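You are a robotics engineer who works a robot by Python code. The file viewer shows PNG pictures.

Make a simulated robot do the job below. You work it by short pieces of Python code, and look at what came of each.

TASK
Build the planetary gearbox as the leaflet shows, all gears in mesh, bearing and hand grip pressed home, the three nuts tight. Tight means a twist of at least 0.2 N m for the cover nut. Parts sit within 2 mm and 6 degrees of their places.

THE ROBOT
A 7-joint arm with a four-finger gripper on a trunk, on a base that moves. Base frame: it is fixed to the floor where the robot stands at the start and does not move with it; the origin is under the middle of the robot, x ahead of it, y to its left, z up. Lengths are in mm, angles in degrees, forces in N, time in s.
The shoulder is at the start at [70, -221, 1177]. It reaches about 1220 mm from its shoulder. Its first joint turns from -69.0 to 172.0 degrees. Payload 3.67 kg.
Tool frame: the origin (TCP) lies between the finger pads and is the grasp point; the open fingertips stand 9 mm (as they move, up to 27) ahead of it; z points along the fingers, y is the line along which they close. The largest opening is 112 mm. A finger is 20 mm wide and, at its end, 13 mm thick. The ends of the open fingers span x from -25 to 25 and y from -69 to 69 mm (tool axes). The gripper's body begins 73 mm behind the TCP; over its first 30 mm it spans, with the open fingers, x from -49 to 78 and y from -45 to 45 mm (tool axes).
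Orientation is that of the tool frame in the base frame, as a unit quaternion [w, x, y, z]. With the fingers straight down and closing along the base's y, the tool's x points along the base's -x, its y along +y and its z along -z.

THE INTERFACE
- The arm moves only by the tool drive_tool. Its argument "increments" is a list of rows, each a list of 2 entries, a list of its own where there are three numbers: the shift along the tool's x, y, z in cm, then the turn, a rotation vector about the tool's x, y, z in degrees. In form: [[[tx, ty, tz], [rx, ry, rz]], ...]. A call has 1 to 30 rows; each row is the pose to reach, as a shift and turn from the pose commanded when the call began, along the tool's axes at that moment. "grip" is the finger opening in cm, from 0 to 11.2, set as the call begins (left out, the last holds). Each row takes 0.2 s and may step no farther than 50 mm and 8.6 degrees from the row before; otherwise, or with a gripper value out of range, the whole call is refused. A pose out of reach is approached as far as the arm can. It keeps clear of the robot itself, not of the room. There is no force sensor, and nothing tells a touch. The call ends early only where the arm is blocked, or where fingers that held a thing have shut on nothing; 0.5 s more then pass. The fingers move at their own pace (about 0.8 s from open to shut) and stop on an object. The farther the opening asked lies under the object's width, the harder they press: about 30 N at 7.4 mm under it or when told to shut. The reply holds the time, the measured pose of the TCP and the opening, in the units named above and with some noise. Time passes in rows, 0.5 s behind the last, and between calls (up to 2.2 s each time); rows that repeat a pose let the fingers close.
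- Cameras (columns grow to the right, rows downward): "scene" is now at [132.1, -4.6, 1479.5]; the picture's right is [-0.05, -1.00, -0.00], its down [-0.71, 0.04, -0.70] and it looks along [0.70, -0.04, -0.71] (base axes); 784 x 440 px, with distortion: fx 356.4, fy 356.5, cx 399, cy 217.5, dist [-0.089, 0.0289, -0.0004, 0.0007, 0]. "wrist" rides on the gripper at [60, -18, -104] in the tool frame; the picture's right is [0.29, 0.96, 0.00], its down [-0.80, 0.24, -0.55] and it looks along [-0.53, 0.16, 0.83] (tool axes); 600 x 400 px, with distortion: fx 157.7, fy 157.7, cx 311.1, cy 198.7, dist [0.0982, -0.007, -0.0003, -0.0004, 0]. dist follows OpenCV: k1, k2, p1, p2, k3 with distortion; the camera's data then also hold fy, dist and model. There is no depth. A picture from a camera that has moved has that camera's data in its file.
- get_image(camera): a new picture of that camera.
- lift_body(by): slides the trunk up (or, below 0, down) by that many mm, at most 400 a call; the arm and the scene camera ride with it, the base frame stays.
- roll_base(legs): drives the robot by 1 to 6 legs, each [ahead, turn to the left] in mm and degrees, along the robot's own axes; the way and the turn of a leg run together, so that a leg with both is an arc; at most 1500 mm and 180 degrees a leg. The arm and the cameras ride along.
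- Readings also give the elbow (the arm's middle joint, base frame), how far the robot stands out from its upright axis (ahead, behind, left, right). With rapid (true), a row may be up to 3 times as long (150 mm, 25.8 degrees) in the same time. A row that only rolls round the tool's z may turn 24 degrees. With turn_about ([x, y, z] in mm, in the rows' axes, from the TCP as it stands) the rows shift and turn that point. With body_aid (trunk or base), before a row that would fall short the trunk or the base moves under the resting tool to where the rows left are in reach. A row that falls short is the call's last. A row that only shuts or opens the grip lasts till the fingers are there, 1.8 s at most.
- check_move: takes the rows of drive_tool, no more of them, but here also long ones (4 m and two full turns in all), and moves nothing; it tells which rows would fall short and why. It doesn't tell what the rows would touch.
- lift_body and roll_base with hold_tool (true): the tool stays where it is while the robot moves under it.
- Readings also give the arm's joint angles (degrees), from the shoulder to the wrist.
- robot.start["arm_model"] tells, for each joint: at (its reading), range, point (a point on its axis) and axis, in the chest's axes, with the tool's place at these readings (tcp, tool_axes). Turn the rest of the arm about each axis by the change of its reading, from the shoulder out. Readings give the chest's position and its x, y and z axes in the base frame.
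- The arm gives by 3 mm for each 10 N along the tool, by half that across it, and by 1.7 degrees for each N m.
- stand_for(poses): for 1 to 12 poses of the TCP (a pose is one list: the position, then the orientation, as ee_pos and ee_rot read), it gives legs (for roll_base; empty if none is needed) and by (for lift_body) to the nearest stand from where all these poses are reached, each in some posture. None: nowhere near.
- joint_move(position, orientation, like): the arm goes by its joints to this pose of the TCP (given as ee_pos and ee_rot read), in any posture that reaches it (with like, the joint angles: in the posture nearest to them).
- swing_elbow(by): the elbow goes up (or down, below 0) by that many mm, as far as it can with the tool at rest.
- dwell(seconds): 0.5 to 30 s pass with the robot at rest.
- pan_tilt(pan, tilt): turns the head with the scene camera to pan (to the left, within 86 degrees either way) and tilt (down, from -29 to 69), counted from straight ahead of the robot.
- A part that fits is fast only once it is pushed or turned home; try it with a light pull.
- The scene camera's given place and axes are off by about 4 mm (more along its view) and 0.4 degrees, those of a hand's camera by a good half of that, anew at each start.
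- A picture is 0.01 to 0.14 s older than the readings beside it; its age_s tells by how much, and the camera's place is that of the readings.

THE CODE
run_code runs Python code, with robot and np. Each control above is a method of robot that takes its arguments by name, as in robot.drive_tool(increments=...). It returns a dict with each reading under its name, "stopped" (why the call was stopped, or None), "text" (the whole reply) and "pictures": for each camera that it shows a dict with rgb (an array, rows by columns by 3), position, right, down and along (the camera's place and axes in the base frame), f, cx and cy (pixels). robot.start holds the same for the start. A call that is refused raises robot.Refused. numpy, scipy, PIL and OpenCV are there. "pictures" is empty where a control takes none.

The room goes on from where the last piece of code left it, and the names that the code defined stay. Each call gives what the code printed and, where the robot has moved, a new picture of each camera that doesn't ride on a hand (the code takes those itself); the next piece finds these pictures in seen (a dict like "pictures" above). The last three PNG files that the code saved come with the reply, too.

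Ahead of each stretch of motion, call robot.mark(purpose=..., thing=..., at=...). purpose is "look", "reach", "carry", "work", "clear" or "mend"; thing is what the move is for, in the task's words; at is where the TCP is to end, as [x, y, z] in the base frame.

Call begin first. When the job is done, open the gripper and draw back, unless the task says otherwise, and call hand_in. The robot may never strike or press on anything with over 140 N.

Request:
begin()

```text
The code runs in /workdir/runs/start0.
t: 0.0
ee_pos: [506.5, 193.4, 1123.2]
ee_rot: [0.0, 0.0, 1.0, 0.0]
finger_gap: 111.7
joint angles: [158.9, -9.8, 45.6, 111.5, -11.5, -47.4, 53.6]
elbow: [276.9, -108.6, 1641.8]
trunk travel left (down, up): [-625.0, 215.0]
robot x, y, heading: [-0.2, 0.7, -0.0]
stands out: [574.0, 280.0, 300.0, 300.0]
chest position: [-0.5, -0.1, 1176.8]
chest axes: [[1.0, 0.0, -0.0001], [0.0, 1.0, 0.0001], [0.0001, -0.0001, 1.0]]
head pan, tilt: [-3.1, 45.2]
at 0 s; pictures: scene
```

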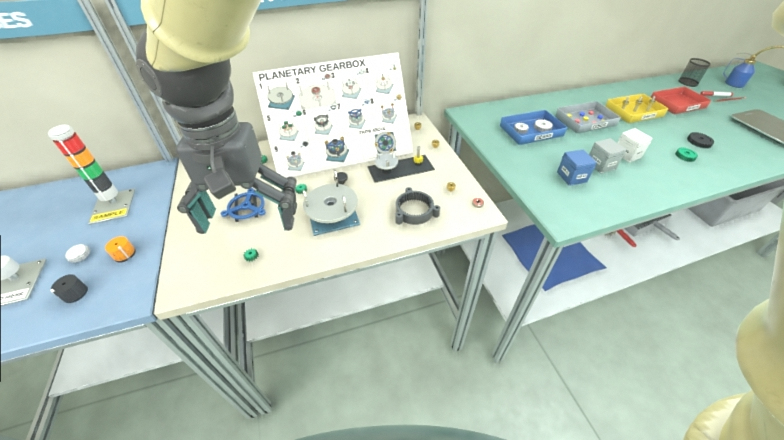

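```python
from PIL import Image
import cv2
print(robot.start.keys())
print(robot.start['arm_model'])
print(robot.start['text'])
r=robot.get_image(camera='scene'); print(r.keys()); p=r['pictures']['scene']; print({k:v for k,v in p.items() if k!='rgb'})
Image.fromarray(p['rgb']).crop((150,30,520,300)).resize((1480,1080),Image.LANCZOS).save('s.png')
r=robot.get_image(camera='wrist'); w=r['pictures']['wrist']; print({k:v for k,v in w.items() if k!='rgb'})
Image.fromarray(w['rgb']).resize((1500,1000),Image.LANCZOS).save('w.png')
```

```text
dict_keys(['stopped', 'text', 't', 'ee_pos', 'ee_rot', 'finger_gap', 'joint angles', 'elbow', 'trunk travel left (down, up)', 'robot x, y, heading', 'stands out', 'chest position', 'chest axes', 'head pan, tilt', 'pictures', 'arm_model'])
{'at': [158.92, -9.76, 45.6, 111.5, -11.46, -47.44, 53.58], 'range': [[-66.0, 170.0], [-23.0, 147.0], [-147.0, 147.0], [2.0, 144.0], [-164.0, 164.0], [-115.0, 115.0], [-172.0, 172.0]], 'point': [[69.9, -136.1, 0.1], [69.9, -221.4, 0.1], [125.1, -194.9, 143.6], [276.4, -107.5, 465.0], [363.7, -1.2, 387.5], [506.4, 192.3, 166.8], [506.4, 192.3, 111.8]], 'axis': [[0.0, -1.0, 0.0001], [0.9331, 0.0, -0.3595], [0.3543, 0.1695, 0.9196], [-0.7093, 0.6896, 0.1462], [0.4371, 0.593, -0.6762], [0.805, -0.5932, 0.0002], [0.0002, 0.0001, -1.0]], 'slides': [False, False, False, False, False, False, False], 'tcp': [506.5, 192.4, -54.7], 'tool_axes': [[-1.0, -0.0005, -0.0002], [-0.0005, 1.0, 0.0001], [0.0002, 0.0001, -1.0]]}
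t: 0.0
ee_pos: [506.5, 193.4, 1123.2]
ee_rot: [0.0, 0.0, 1.0, 0.0]
finger_gap: 111.7
joint angles: [158.9, -9.8, 45.6, 111.5, -11.5, -47.4, 53.6]
elbow: [276.9, -108.6, 1641.8]
trunk travel left (down, up): [-625.0, 215.0]
robot x, y, heading: [-0.2, 0.7, -0.0]
stands out: [574.0, 280.0, 300.0, 300.0]
chest position: [-0.5, -0.1, 1176.8]
chest axes: [[1.0, 0.0, -0.0001], [0.0, 1.0, 0.0001], [0.0001, -0.0001, 1.0]]
head pan, tilt: [-3.1, 45.2]
dict_keys(['stopped', 'text', 'taken', 'pictures'])
{'position': array([ 132.1,   -4.6, 1479.5]), 'right': array([-5.370e-02, -9.986e-01, -1.000e-04]), 'down': array([-0.7088,  0.0382, -0.7044]), 'along': array([ 0.7034, -0.0378, -0.7098]), 'f': 356.4, 'cx': 399.0, 'cy': 217.5, 'fy': 356.5, 'dist': array([-0.089 ,  0.0289, -0.0004,  0.0007,  0.    ]), 'model': 'radial', 'age_s': 0.087}
{'position': array([ 445.9,  173.6, 1224.3]), 'right': array([-2.886e-01,  9.575e-01, -5.000e-04]), 'down': array([0.7974, 0.2406, 0.5534]), 'along': array([ 0.5299,  0.1593, -0.8329]), 'f': 157.7, 'cx': 311.1, 'cy': 198.7, 'fy': 157.7, 'dist': array([ 0.0982, -0.007 , -0.0003, -0.0004,  0.    ]), 'model': 'radial', 'age_s': 0.084}
at 0 s; pictures: s.png, w.png
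```

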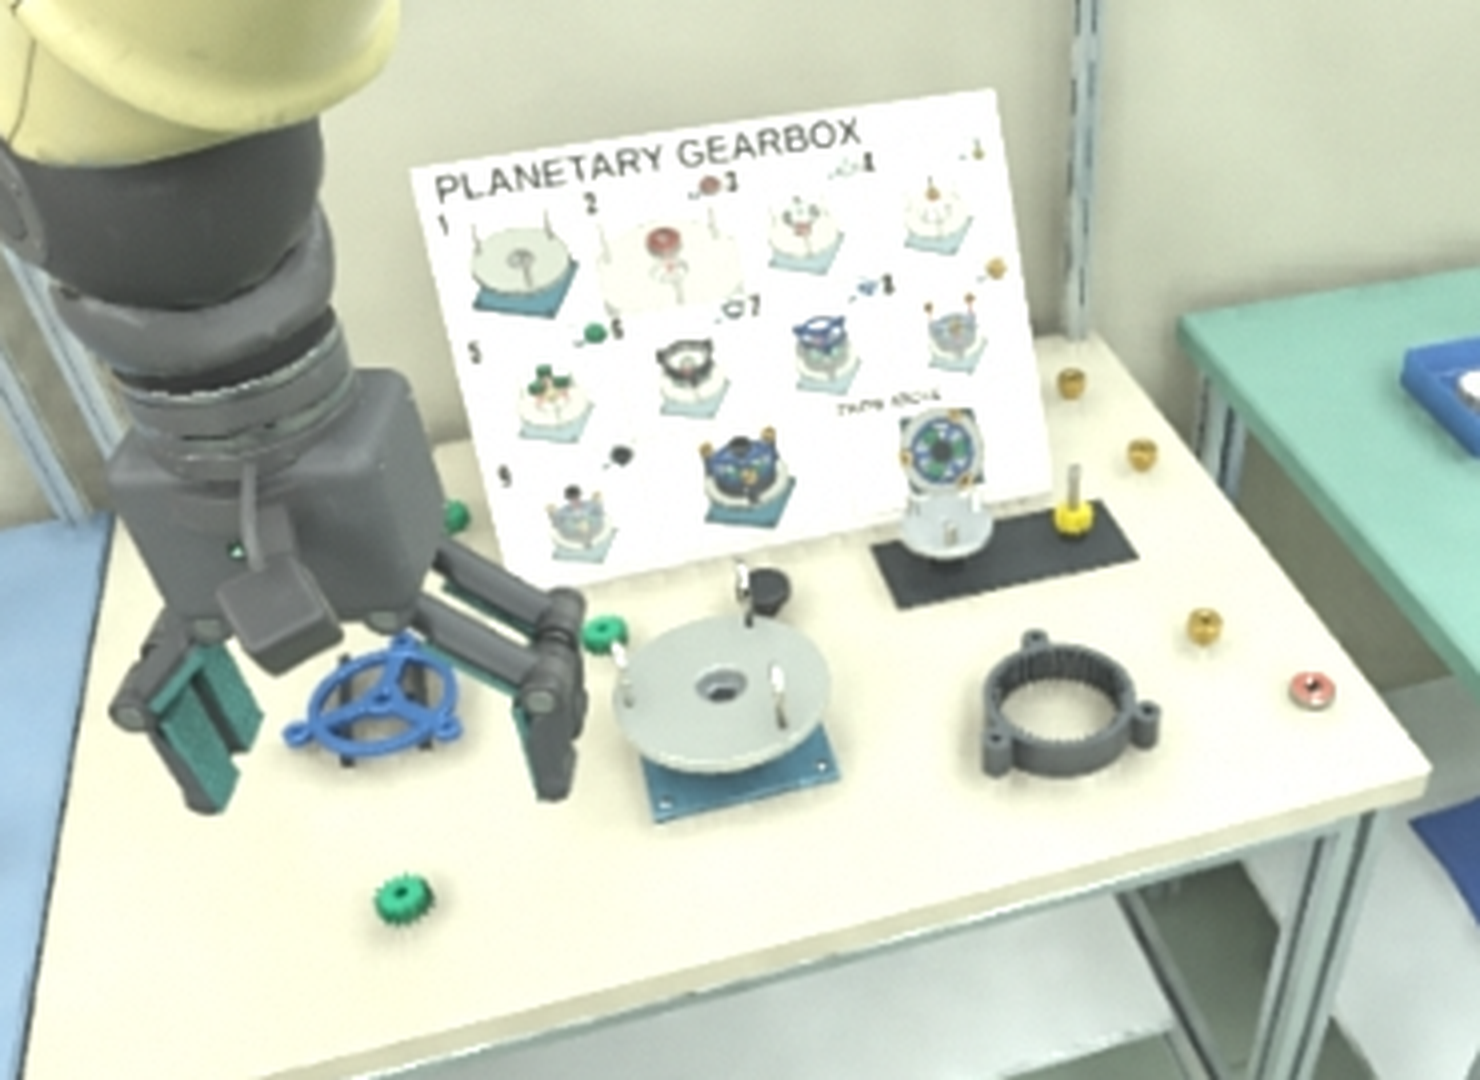

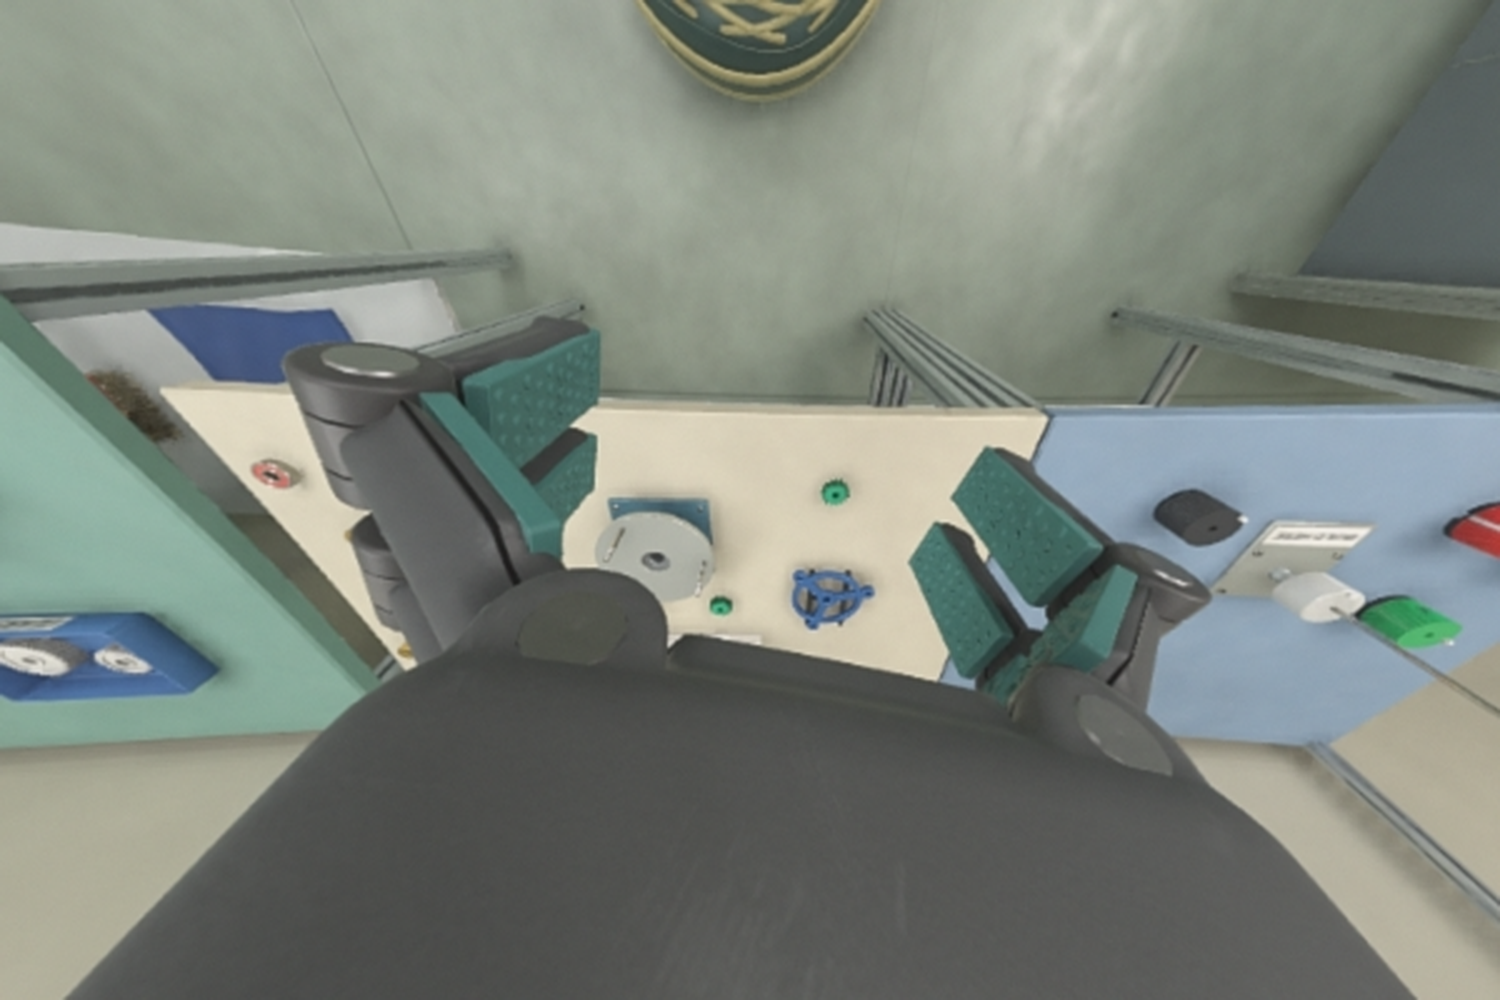

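```python
from scipy.spatial.transform import Rotation as Rot
from scipy.optimize import least_squares
import pickle, time
def Kof(p): return np.array([[p['f'],0,p['cx']],[0,p.get('fy',p['f']),p['cy']],[0,0,1.]])
def Rof(p):
    R=np.array([p['right'],p['down'],p['along']]).T
    u,s,vt=np.linalg.svd(R); return u@vt
def ray(p,uv):
    uv=np.array(uv,float).reshape(-1,1,2)
    n=cv2.undistortPointsIter(uv,Kof(p),np.array(p['dist'],float),None,None,(3,100,1e-9)).reshape(-1,2)
    d=np.c_[n,np.ones(len(n))]@Rof(p).T
    return (d/np.linalg.norm(d,axis=1)[:,None]).squeeze()
def proj(p,X):
    X=np.array(X,float); sh=X.shape
    c=(X.reshape(-1,3)-p['position'])@Rof(p)
    x=c[:,0]/c[:,2]; y=c[:,1]/c[:,2]; k1,k2,p1,p2,k3=p['dist']; r2=x*x+y*y
    g=1+k1*r2+k2*r2**2+k3*r2**3
    xd=x*g+2*p1*x*y+p2*(r2+2*x*x); yd=y*g+p1*(r2+2*y*y)+2*p2*x*y
    return np.c_[xd*p['f']+p['cx'],yd*p.get('fy',p['f'])+p['cy']].reshape(sh[:-1]+(2,))
def onz(p,uv,z):
    d=ray(p,uv); o=np.array(p['position'])
    t=(z-o[2])/d[...,2]
    return o+d*np.asarray(t)[...,None]
def tri(obs):
    A=np.zeros((3,3));b=np.zeros(3)
    for p,uv in obs:
        d=ray(p,uv);M=np.eye(3)-np.outer(d,d);A+=M;b+=M@p['position']
    X=np.linalg.solve(A,b)
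    return X,[np.round(proj(p,X)-uv,2) for p,uv in obs]
def snap(cam,n=6):
    ps=[robot.get_image(camera=cam)['pictures'][cam] for i in range(n)]
    p=dict(ps[-1]); p['rgb']=np.mean([q['rgb'].astype(np.float32) for q in ps],0)
    for k in('position','right','down','along'): p[k]=np.mean([q[k] for q in ps],0)
    p['sd']=np.std([q['position'] for q in ps],0)
    return p
def show(p,box=None,s=4,name='a.png',pts=None,lines=None,grid=True,gamma=1.0):
    im=np.clip(p['rgb'],0,255).astype(np.float32)
    if box is None: box=(0,0,im.shape[1],im.shape[0])
    x0,y0,x1,y1=[int(v) for v in box]
    x0=max(x0,0);y0=max(y0,0)
    c=im[y0:y1,x0:x1]; c=cv2.resize(c,None,fx=s,fy=s,interpolation=cv2.INTER_CUBIC)
    c=(255*(np.clip(c,0,255)/255)**gamma).astype(np.uint8).copy()
    T=lambda q:(np.asarray(q,float)-[x0,y0]+0.5)*s-0.5
    if grid:
        st=10 if s>=6 else (20 if s>=3 else 50)
        for x in range((x0//st+1)*st,x1,st):
            X=int(T([x,0])[0]); cv2.line(c,(X,0),(X,8),(255,0,0),1); cv2.putText(c,str(x),(X-12,20),0,0.4,(255,0,0),1)
        for y in range((y0//st+1)*st,y1,st):
            Y=int(T([0,y])[1]); cv2.line(c,(0,Y),(8,Y),(255,0,0),1); cv2.putText(c,str(y),(10,Y+4),0,0.4,(255,0,0),1)
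    if pts is not None:
        for q in np.array(pts).reshape(-1,2):
            X,Y=T(q); cv2.drawMarker(c,(int(round(X)),int(round(Y))),(255,0,255),cv2.MARKER_CROSS,9,1)
    if lines is not None:
        for L in lines:
            cv2.polylines(c,[np.round(T(L)*16).astype(np.int32)],False,(255,0,255),1,cv2.LINE_AA,4)
    if name: Image.fromarray(c).save(name)
    return c
t0=time.time()
S0=snap('scene',10); W0=snap('wrist',10); print(time.time()-t0,S0['sd'],W0['sd'],W0['position'])
for nm,a,b in [('gear',(150+403/4-.5,30+892/4-.5),(835/2.5-.5,493/2.5-.5)),('bear',(150+1313/4-.5,30+686/4-.5),(272/2.5-.5,475/2.5-.5)),('hole',(150+720/4-.5,30+683/4-.5),(655/2.5-.5,559/2.5-.5)),('corner',(150+1430/4-.5,30+768/4-.5),(160/2.5-.5,388/2.5-.5))]:
    print(nm,tri([(S0,a),(W0,b)]))
show(S0,(245,45,425,185),8,'s.png',gamma=1.6)
```

```text
8.49082064628601 [2.84217094e-14 8.88178420e-16 0.00000000e+00] [0.00000000e+00 2.84217094e-14 2.27373675e-13] [ 445.9  173.6 1224.3]
gear (array([650.04035641, 300.83039472, 864.28813708]), [array([ 1.03, -0.42]), array([ 0.87, -0.15])])
bear (array([ 810.49289359, -249.27283958,  843.5421803 ]), [array([-0.04,  0.51]), array([-0.4 ,  0.48])])
hole (array([769.67131292, 129.02115717, 900.86934337]), [array([-0.17,  0.94]), array([-0.42,  0.78])])
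corner (array([ 744.00279612, -313.17691242,  831.14616689]), [array([-0.05,  0.38]), array([-0.38,  0.36])])
at 0 s; pictures: s.png
```

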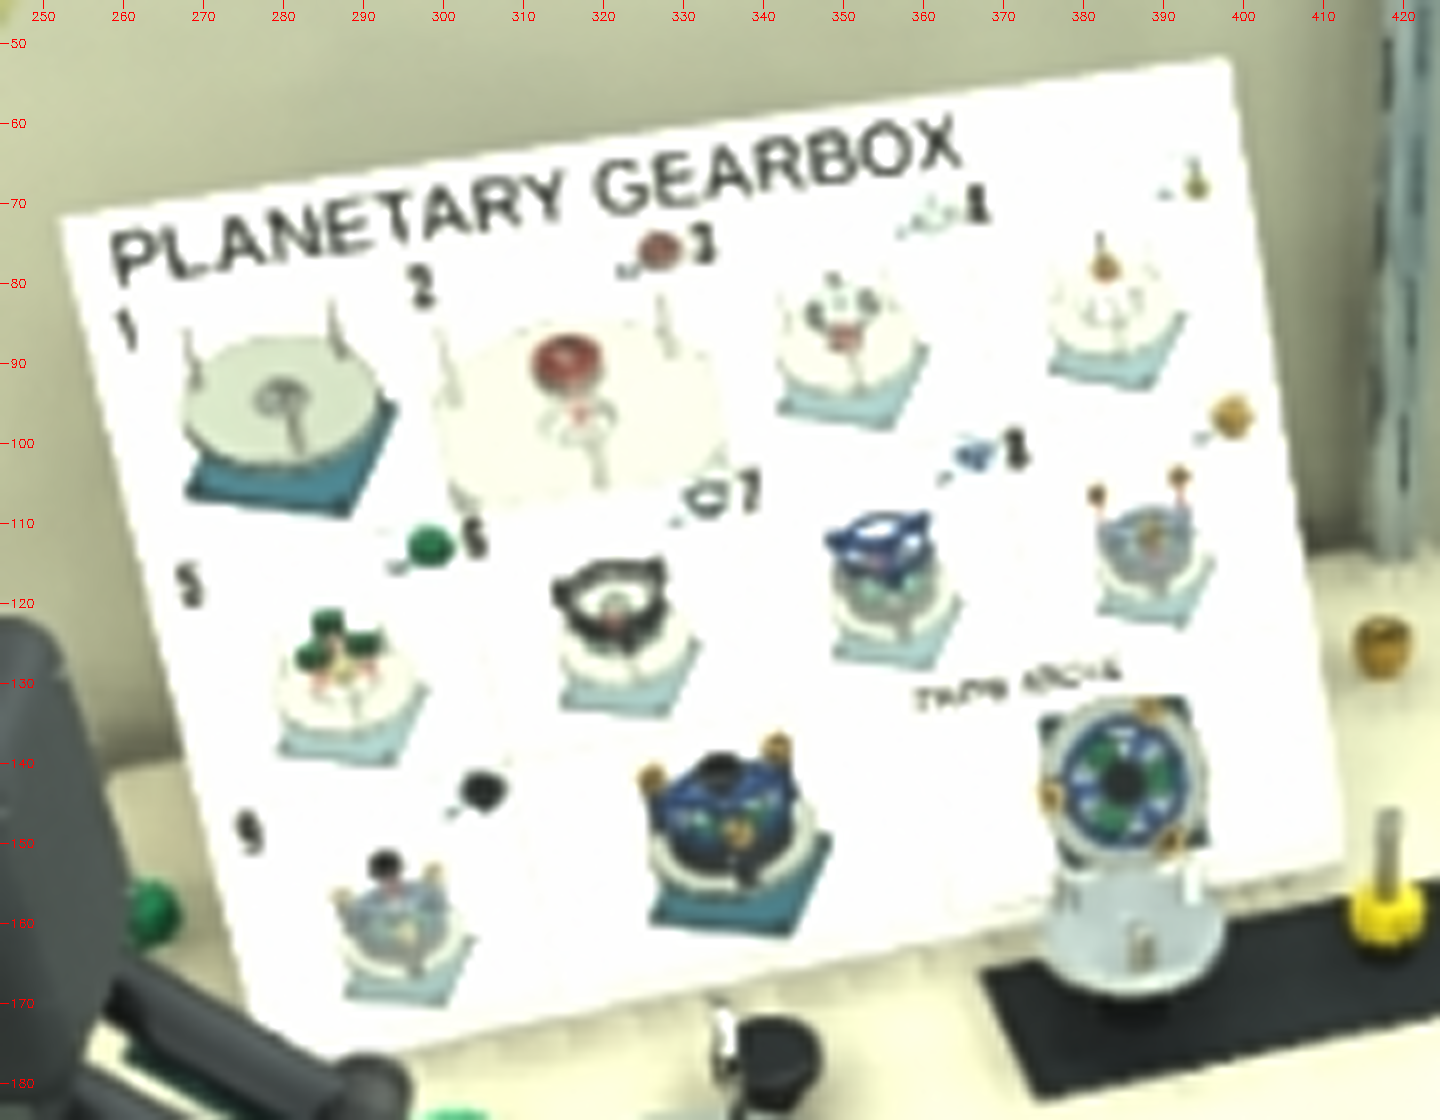

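```python
def c4(x,y): return (150+x/4-.5,30+y/4-.5)
items={'gear1':c4(403,898),'gear2':c4(603,635),'gear3':c4(452,517),'bear':c4(1313,690),'nut1':c4(1205,627),'nut2':c4(1142,455),'nut3':c4(1072,383),'ring':c4(1062,712),'cover':c4(385,700),'grip':c4(767,592),'carrier':c4(945,530),'sun':c4(1073,520),'cornerR':c4(1430,768),'cornerL':(153,313),'backR':c4(1095,335),'leafL':c4(520,590),'leafR':c4(1055,490),'plateL':c4(655,822),'plateR':c4(842,778),'green_corner':(558,242)}
for k,v in items.items(): print(k,np.round(onz(S0,v,850)))
show(S0,(200,130,500,280),5,'s.png')
```

```text
gear1 [656. 309. 850.]
gear2 [883. 225. 850.]
gear3 [1028.  362.  850.]
bear [ 802. -247.  850.]
nut1 [ 868. -186.  850.]
nut2 [1079. -169.  850.]
nut3 [1190. -124.  850.]
ring [790. -81. 850.]
cover [826. 361. 850.]
grip [923. 116. 850.]
carrier [988. -11. 850.]
sun [ 996. -107.  850.]
cornerR [ 728. -305.  850.]
cornerL [509. 477. 850.]
backR [1271. -152.  850.]
leafL [936. 292. 850.]
leafR [1035.  -97.  850.]
plateL [708. 169. 850.]
plateR [739.  58. 850.]
green_corner [ 654. -409.  850.]
at 0 s; pictures: s.png
```

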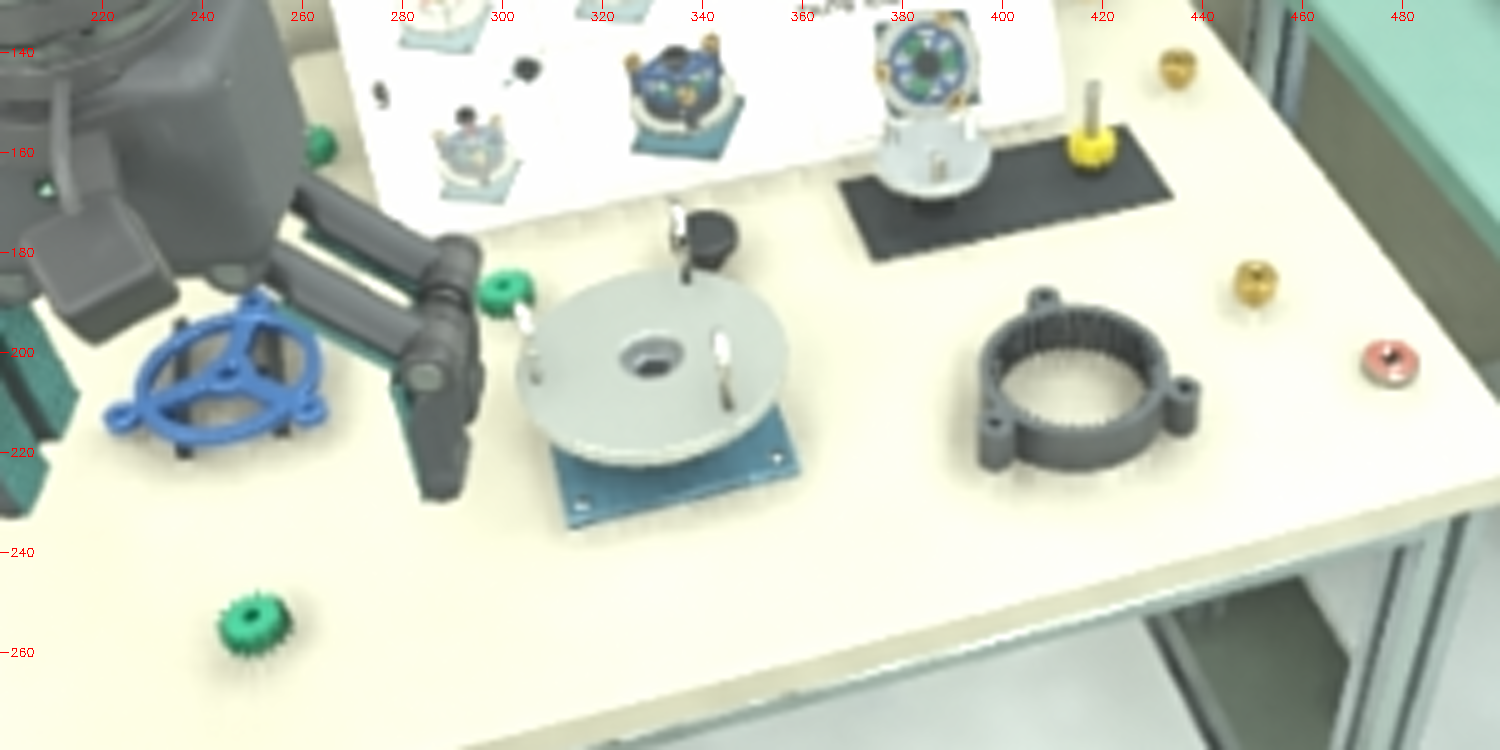

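```python
AM=robot.start['arm_model']
q0=np.array(AM['at']);PT=np.array(AM['point']);AX=np.array(AM['axis']);AX/=np.linalg.norm(AX,axis=1)[:,None];RG=np.array(AM['range'])
def fk(q):
    R=np.eye(3);t=np.zeros(3);P=[]
    for i in range(7):
        P.append(R@PT[i]+t)
        Ri=Rot.from_rotvec(AX[i]*np.radians(q[i]-q0[i])).as_matrix()
        t=R@(PT[i]-Ri@PT[i])+t;R=R@Ri
    return R@np.array(AM['tcp'])+t,R@np.array(AM['tool_axes']).T,np.array(P)
def Rz(a): return Rot.from_euler('z',a,degrees=True).as_matrix()
RD=np.diag([-1.,1,-1])
def down(yaw): return Rz(yaw)@RD
def ik(p,R,qi=None):
    mid=RG.mean(1);hw=(RG[:,1]-RG[:,0])/2
    def f(q):
        a,b,_=fk(q);return np.r_[(a-p),300*Rot.from_matrix(b@R.T).as_rotvec(),0.5*((q-mid)/hw)**3]
    s=least_squares(f,q0 if qi is None else qi,bounds=(RG[:,0],RG[:,1]))
    return s.x,np.linalg.norm(s.fun[:6])
UV={k:(Rz(-15.6)@onz(S0,v,850)) for k,v in items.items()}
UV['asm']=Rz(-15.6)@np.array([770,129,920])
for st in [(260,0,950),(260,0,880)]:
    print(st)
    for k in ['asm','bear','gear1','gear3','nut3','cover','ring']:
        q,e=ik(UV[k]-st,down(0));print(k,np.round(UV[k]),np.round(q),round(e,1),np.round(fk(q)[2][3]+st))
# leaflet top corners
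for uv in [(252,71.5),(398.5,51.5),(281,178),(412.5,152)]:
    print([np.round(Rz(-15.6)@onz(S0,uv,z)) for z in (850,1000,1050,1100)])
print(Rz(-15.6)@onz(S0,(110,200),850))
```

```text
(260, 0, 950)
asm [776. -83. 920.] [132.  41.  69. 128. -60. -79.  78.] 0.0 [ 645. -540. 1217.]
bear [ 706. -453.  850.] [ 110.   93.   88.  134.  -78. -103.   43.] 0.0 [ 340. -743.  953.]
gear1 [715. 121. 850.] [126.  16.  73. 125. -63. -67.  98.] 0.0 [ 749. -328. 1242.]
gear3 [1088.   72.  850.] [120.  11.  58.  78. -55. -73.  54.] 0.0 [ 789. -287. 1188.]
nut3 [1113. -439.  850.] [131.  41.  33.  78. -54. -73.  17.] 0.0 [ 659. -545. 1192.]
cover [892. 126. 850.] [123.  14.  66. 104. -61. -70.  78.] 0.0 [ 767. -315. 1219.]
ring [ 739. -290.  850.] [130.  71.  64. 138. -73. -90.  63.] 0.0 [ 492. -704. 1064.]
(260, 0, 880)
asm [776. -83. 920.] [136.  41.  72. 124. -54. -84.  75.] 0.0 [ 626. -539. 1169.]
bear [ 706. -453.  850.] [ 119.   90.   88.  131.  -71. -110.   44.] 0.0 [ 362. -741.  897.]
gear1 [715. 121. 850.] [130.  17.  77. 122. -56. -72.  95.] 0.0 [ 723. -343. 1201.]
gear3 [1088.   72.  850.] [124.  10.  58.  76. -51. -78.  51.] 0.0 [ 771. -281. 1152.]
nut3 [1113. -439.  850.] [135.  38.  31.  76. -50. -77.  14.] 0.0 [ 648. -529. 1156.]
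cover [892. 126. 850.] [128.  14.  68. 102. -55. -74.  75.] 0.0 [ 744. -318. 1182.]
ring [ 739. -290.  850.] [134.  70.  69. 134. -65. -95.  63.] 0.0 [ 490. -699. 1016.]
[array([1783.,   84.,  850.]), array([1388.,   54., 1000.]), array([1256.,   44., 1050.]), array([1125.,   35., 1100.])]
[array([1779., -596.,  850.]), array([1385., -463., 1000.]), array([1254., -419., 1050.]), array([1122., -375., 1100.])]
[array([974.,  26., 850.]), array([ 772.,   10., 1000.]), array([ 705.,    5., 1050.]), array([ 637.,   -0., 1100.])]
[array([ 972., -369.,  850.]), array([ 770., -291., 1000.]), array([ 703., -265., 1050.]), array([ 636., -238., 1100.])]
[1037.91920743  495.26644819  850.        ]
at 0 s; pictures: none, as the robot has not moved
```

```python
robot.mark(purpose='reach',thing='bearing',at=[695,385,1123])
r=robot.roll_base(legs=[[80,15.6],[185,0]]);print(r['text'])
S1=snap('scene');W1=snap('wrist')
r=robot.lift_body(by=-200,hold_tool=True);print(r['text'])
r=robot.pan_tilt(pan=-12,tilt=43);print(r['text'])
S2=snap('scene');W2=snap('wrist')
show(S2,None,2,'s.png');show(W2,None,2.5,'w.png')
```

```text
t: 2.5
ee_pos: [695.3, 382.1, 1122.4]
ee_rot: [0.0, -0.135, 0.991, 0.0]
finger_gap: 111.7
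joint angles: [158.9, -9.7, 45.6, 111.5, -11.4, -47.4, 53.5]
elbow: [556.8, 33.2, 1644.1]
trunk travel left (down, up): [-625.0, 215.0]
robot x, y, heading: [259.5, 60.4, 15.2]
stands out: [573.0, 280.0, 300.0, 300.0]
chest position: [259.4, 61.6, 1177.7]
chest axes: [[0.9636, 0.2674, 0.0009], [-0.2674, 0.9636, 0.0], [-0.0008, -0.0003, 1.0]]
head pan, tilt: [-3.1, 45.2]
t: 6.1
ee_pos: [695.6, 382.1, 1122.9]
ee_rot: [0.0, -0.136, 0.991, 0.0]
finger_gap: 111.7
joint angles: [166.4, -2.8, 49.1, 99.2, -8.9, -70.0, 51.7]
elbow: [511.6, -42.9, 1475.0]
trunk travel left (down, up): [-425.0, 415.0]
robot x, y, heading: [261.2, 61.0, 15.5]
stands out: [570.0, 280.0, 300.0, 300.0]
chest position: [259.9, 61.2, 977.0]
chest axes: [[0.9635, 0.2679, -0.0001], [-0.2679, 0.9635, 0.0002], [0.0002, -0.0001, 1.0]]
head pan, tilt: [-3.1, 45.2]
t: 7.2
ee_pos: [695.5, 382.1, 1122.3]
ee_rot: [0.0, -0.136, 0.991, 0.0]
finger_gap: 111.7
joint angles: [166.4, -2.8, 49.1, 99.2, -9.0, -69.9, 51.7]
elbow: [511.2, -43.3, 1474.2]
trunk travel left (down, up): [-425.0, 415.0]
robot x, y, heading: [261.2, 61.0, 15.5]
stands out: [570.0, 280.0, 300.0, 300.0]
chest position: [259.9, 61.3, 977.0]
chest axes: [[0.9635, 0.2679, -0.0001], [-0.2679, 0.9635, 0.0001], [0.0001, -0.0001, 1.0]]
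head pan, tilt: [-12.0, 43.0]
at 7 s; pictures: scene, s.png, w.png
```

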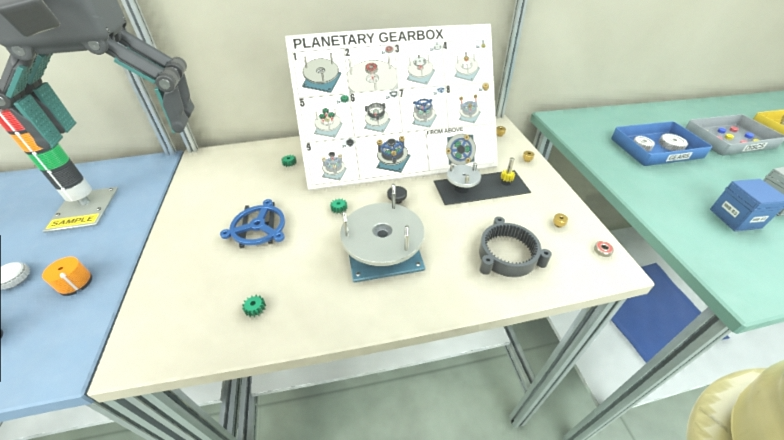

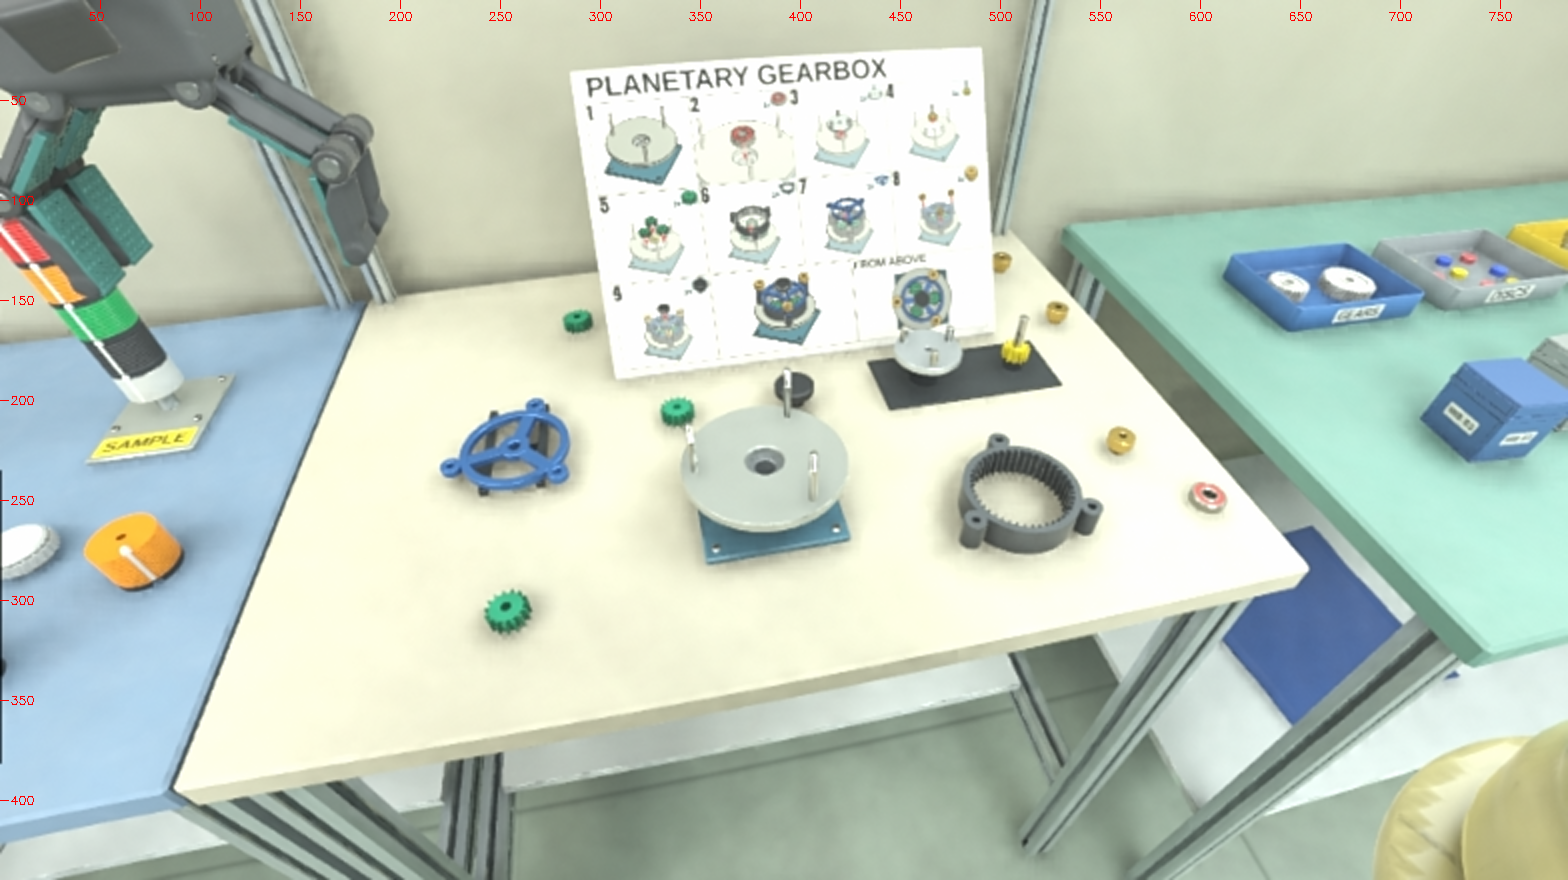

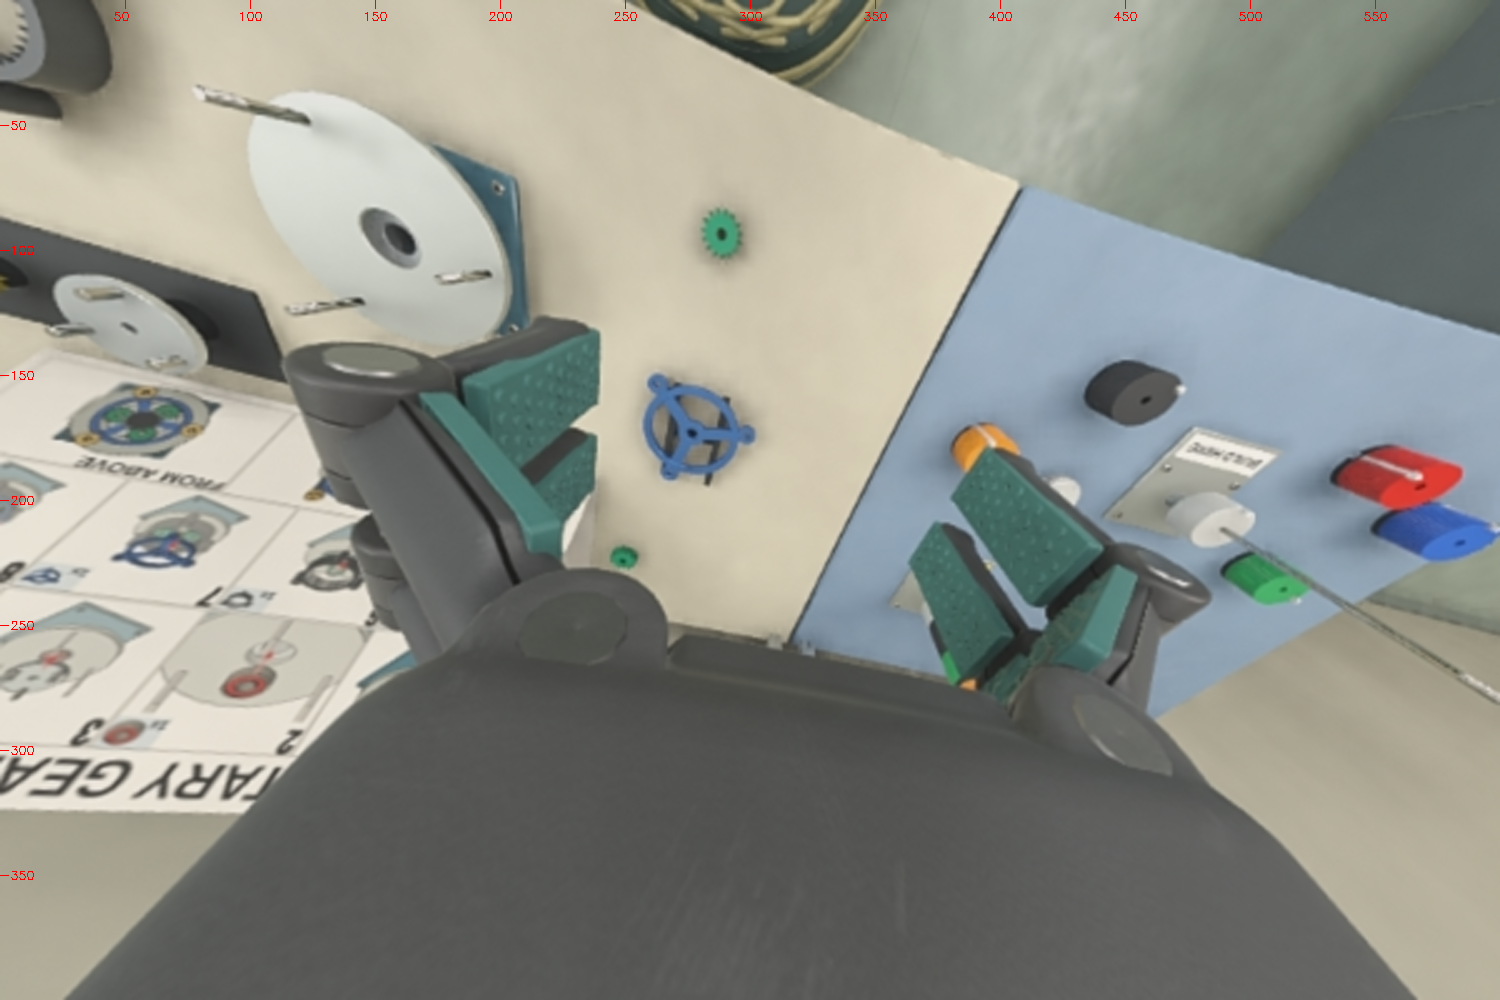

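```python
show(S2,(280,20,505,195),7,'a.png',gamma=1.5,grid=False)
show(S2,(320,150,440,290),8,'b.png',gamma=1.2)
show(S2,(430,115,630,285),7,'c.png',gamma=1.2)
for w in (W0,W1,W2): print(w['position'],w['right'],w['down'],w['along'])
for w in (S0,S1,S2): print(w['position'],w['right'],w['down'],w['along'])
```

```text
[ 445.9  173.6 1224.3] [-2.886e-01  9.575e-01 -5.000e-04] [0.7974 0.2406 0.5534] [ 0.5299  0.1593 -0.8329]
[ 642.8  347.3 1225.7] [-5.344e-01  8.453e-01 -5.000e-04] [0.7028 0.4448 0.5551] [ 0.4694  0.2963 -0.8318]
[ 643.2  347.4 1225.6] [-0.5348  0.845  -0.0009] [0.7029 0.4456 0.5544] [ 0.4689  0.2958 -0.8323]
[ 132.1   -4.6 1479.5] [-5.370e-02 -9.986e-01 -1.000e-04] [-0.7088  0.0382 -0.7044] [ 0.7034 -0.0378 -0.7098]
[ 387.4   91.6 1479.7] [ 2.153e-01 -9.765e-01 -1.000e-04] [-0.6925 -0.1526 -0.7051] [ 0.6885  0.1519 -0.7091]
[ 391.6   79.3 1282.8] [ 6.190e-02 -9.981e-01 -1.000e-04] [-0.6806 -0.0422 -0.7314] [ 0.73    0.0454 -0.6819]
at 7 s; pictures: a.png, b.png, c.png
```

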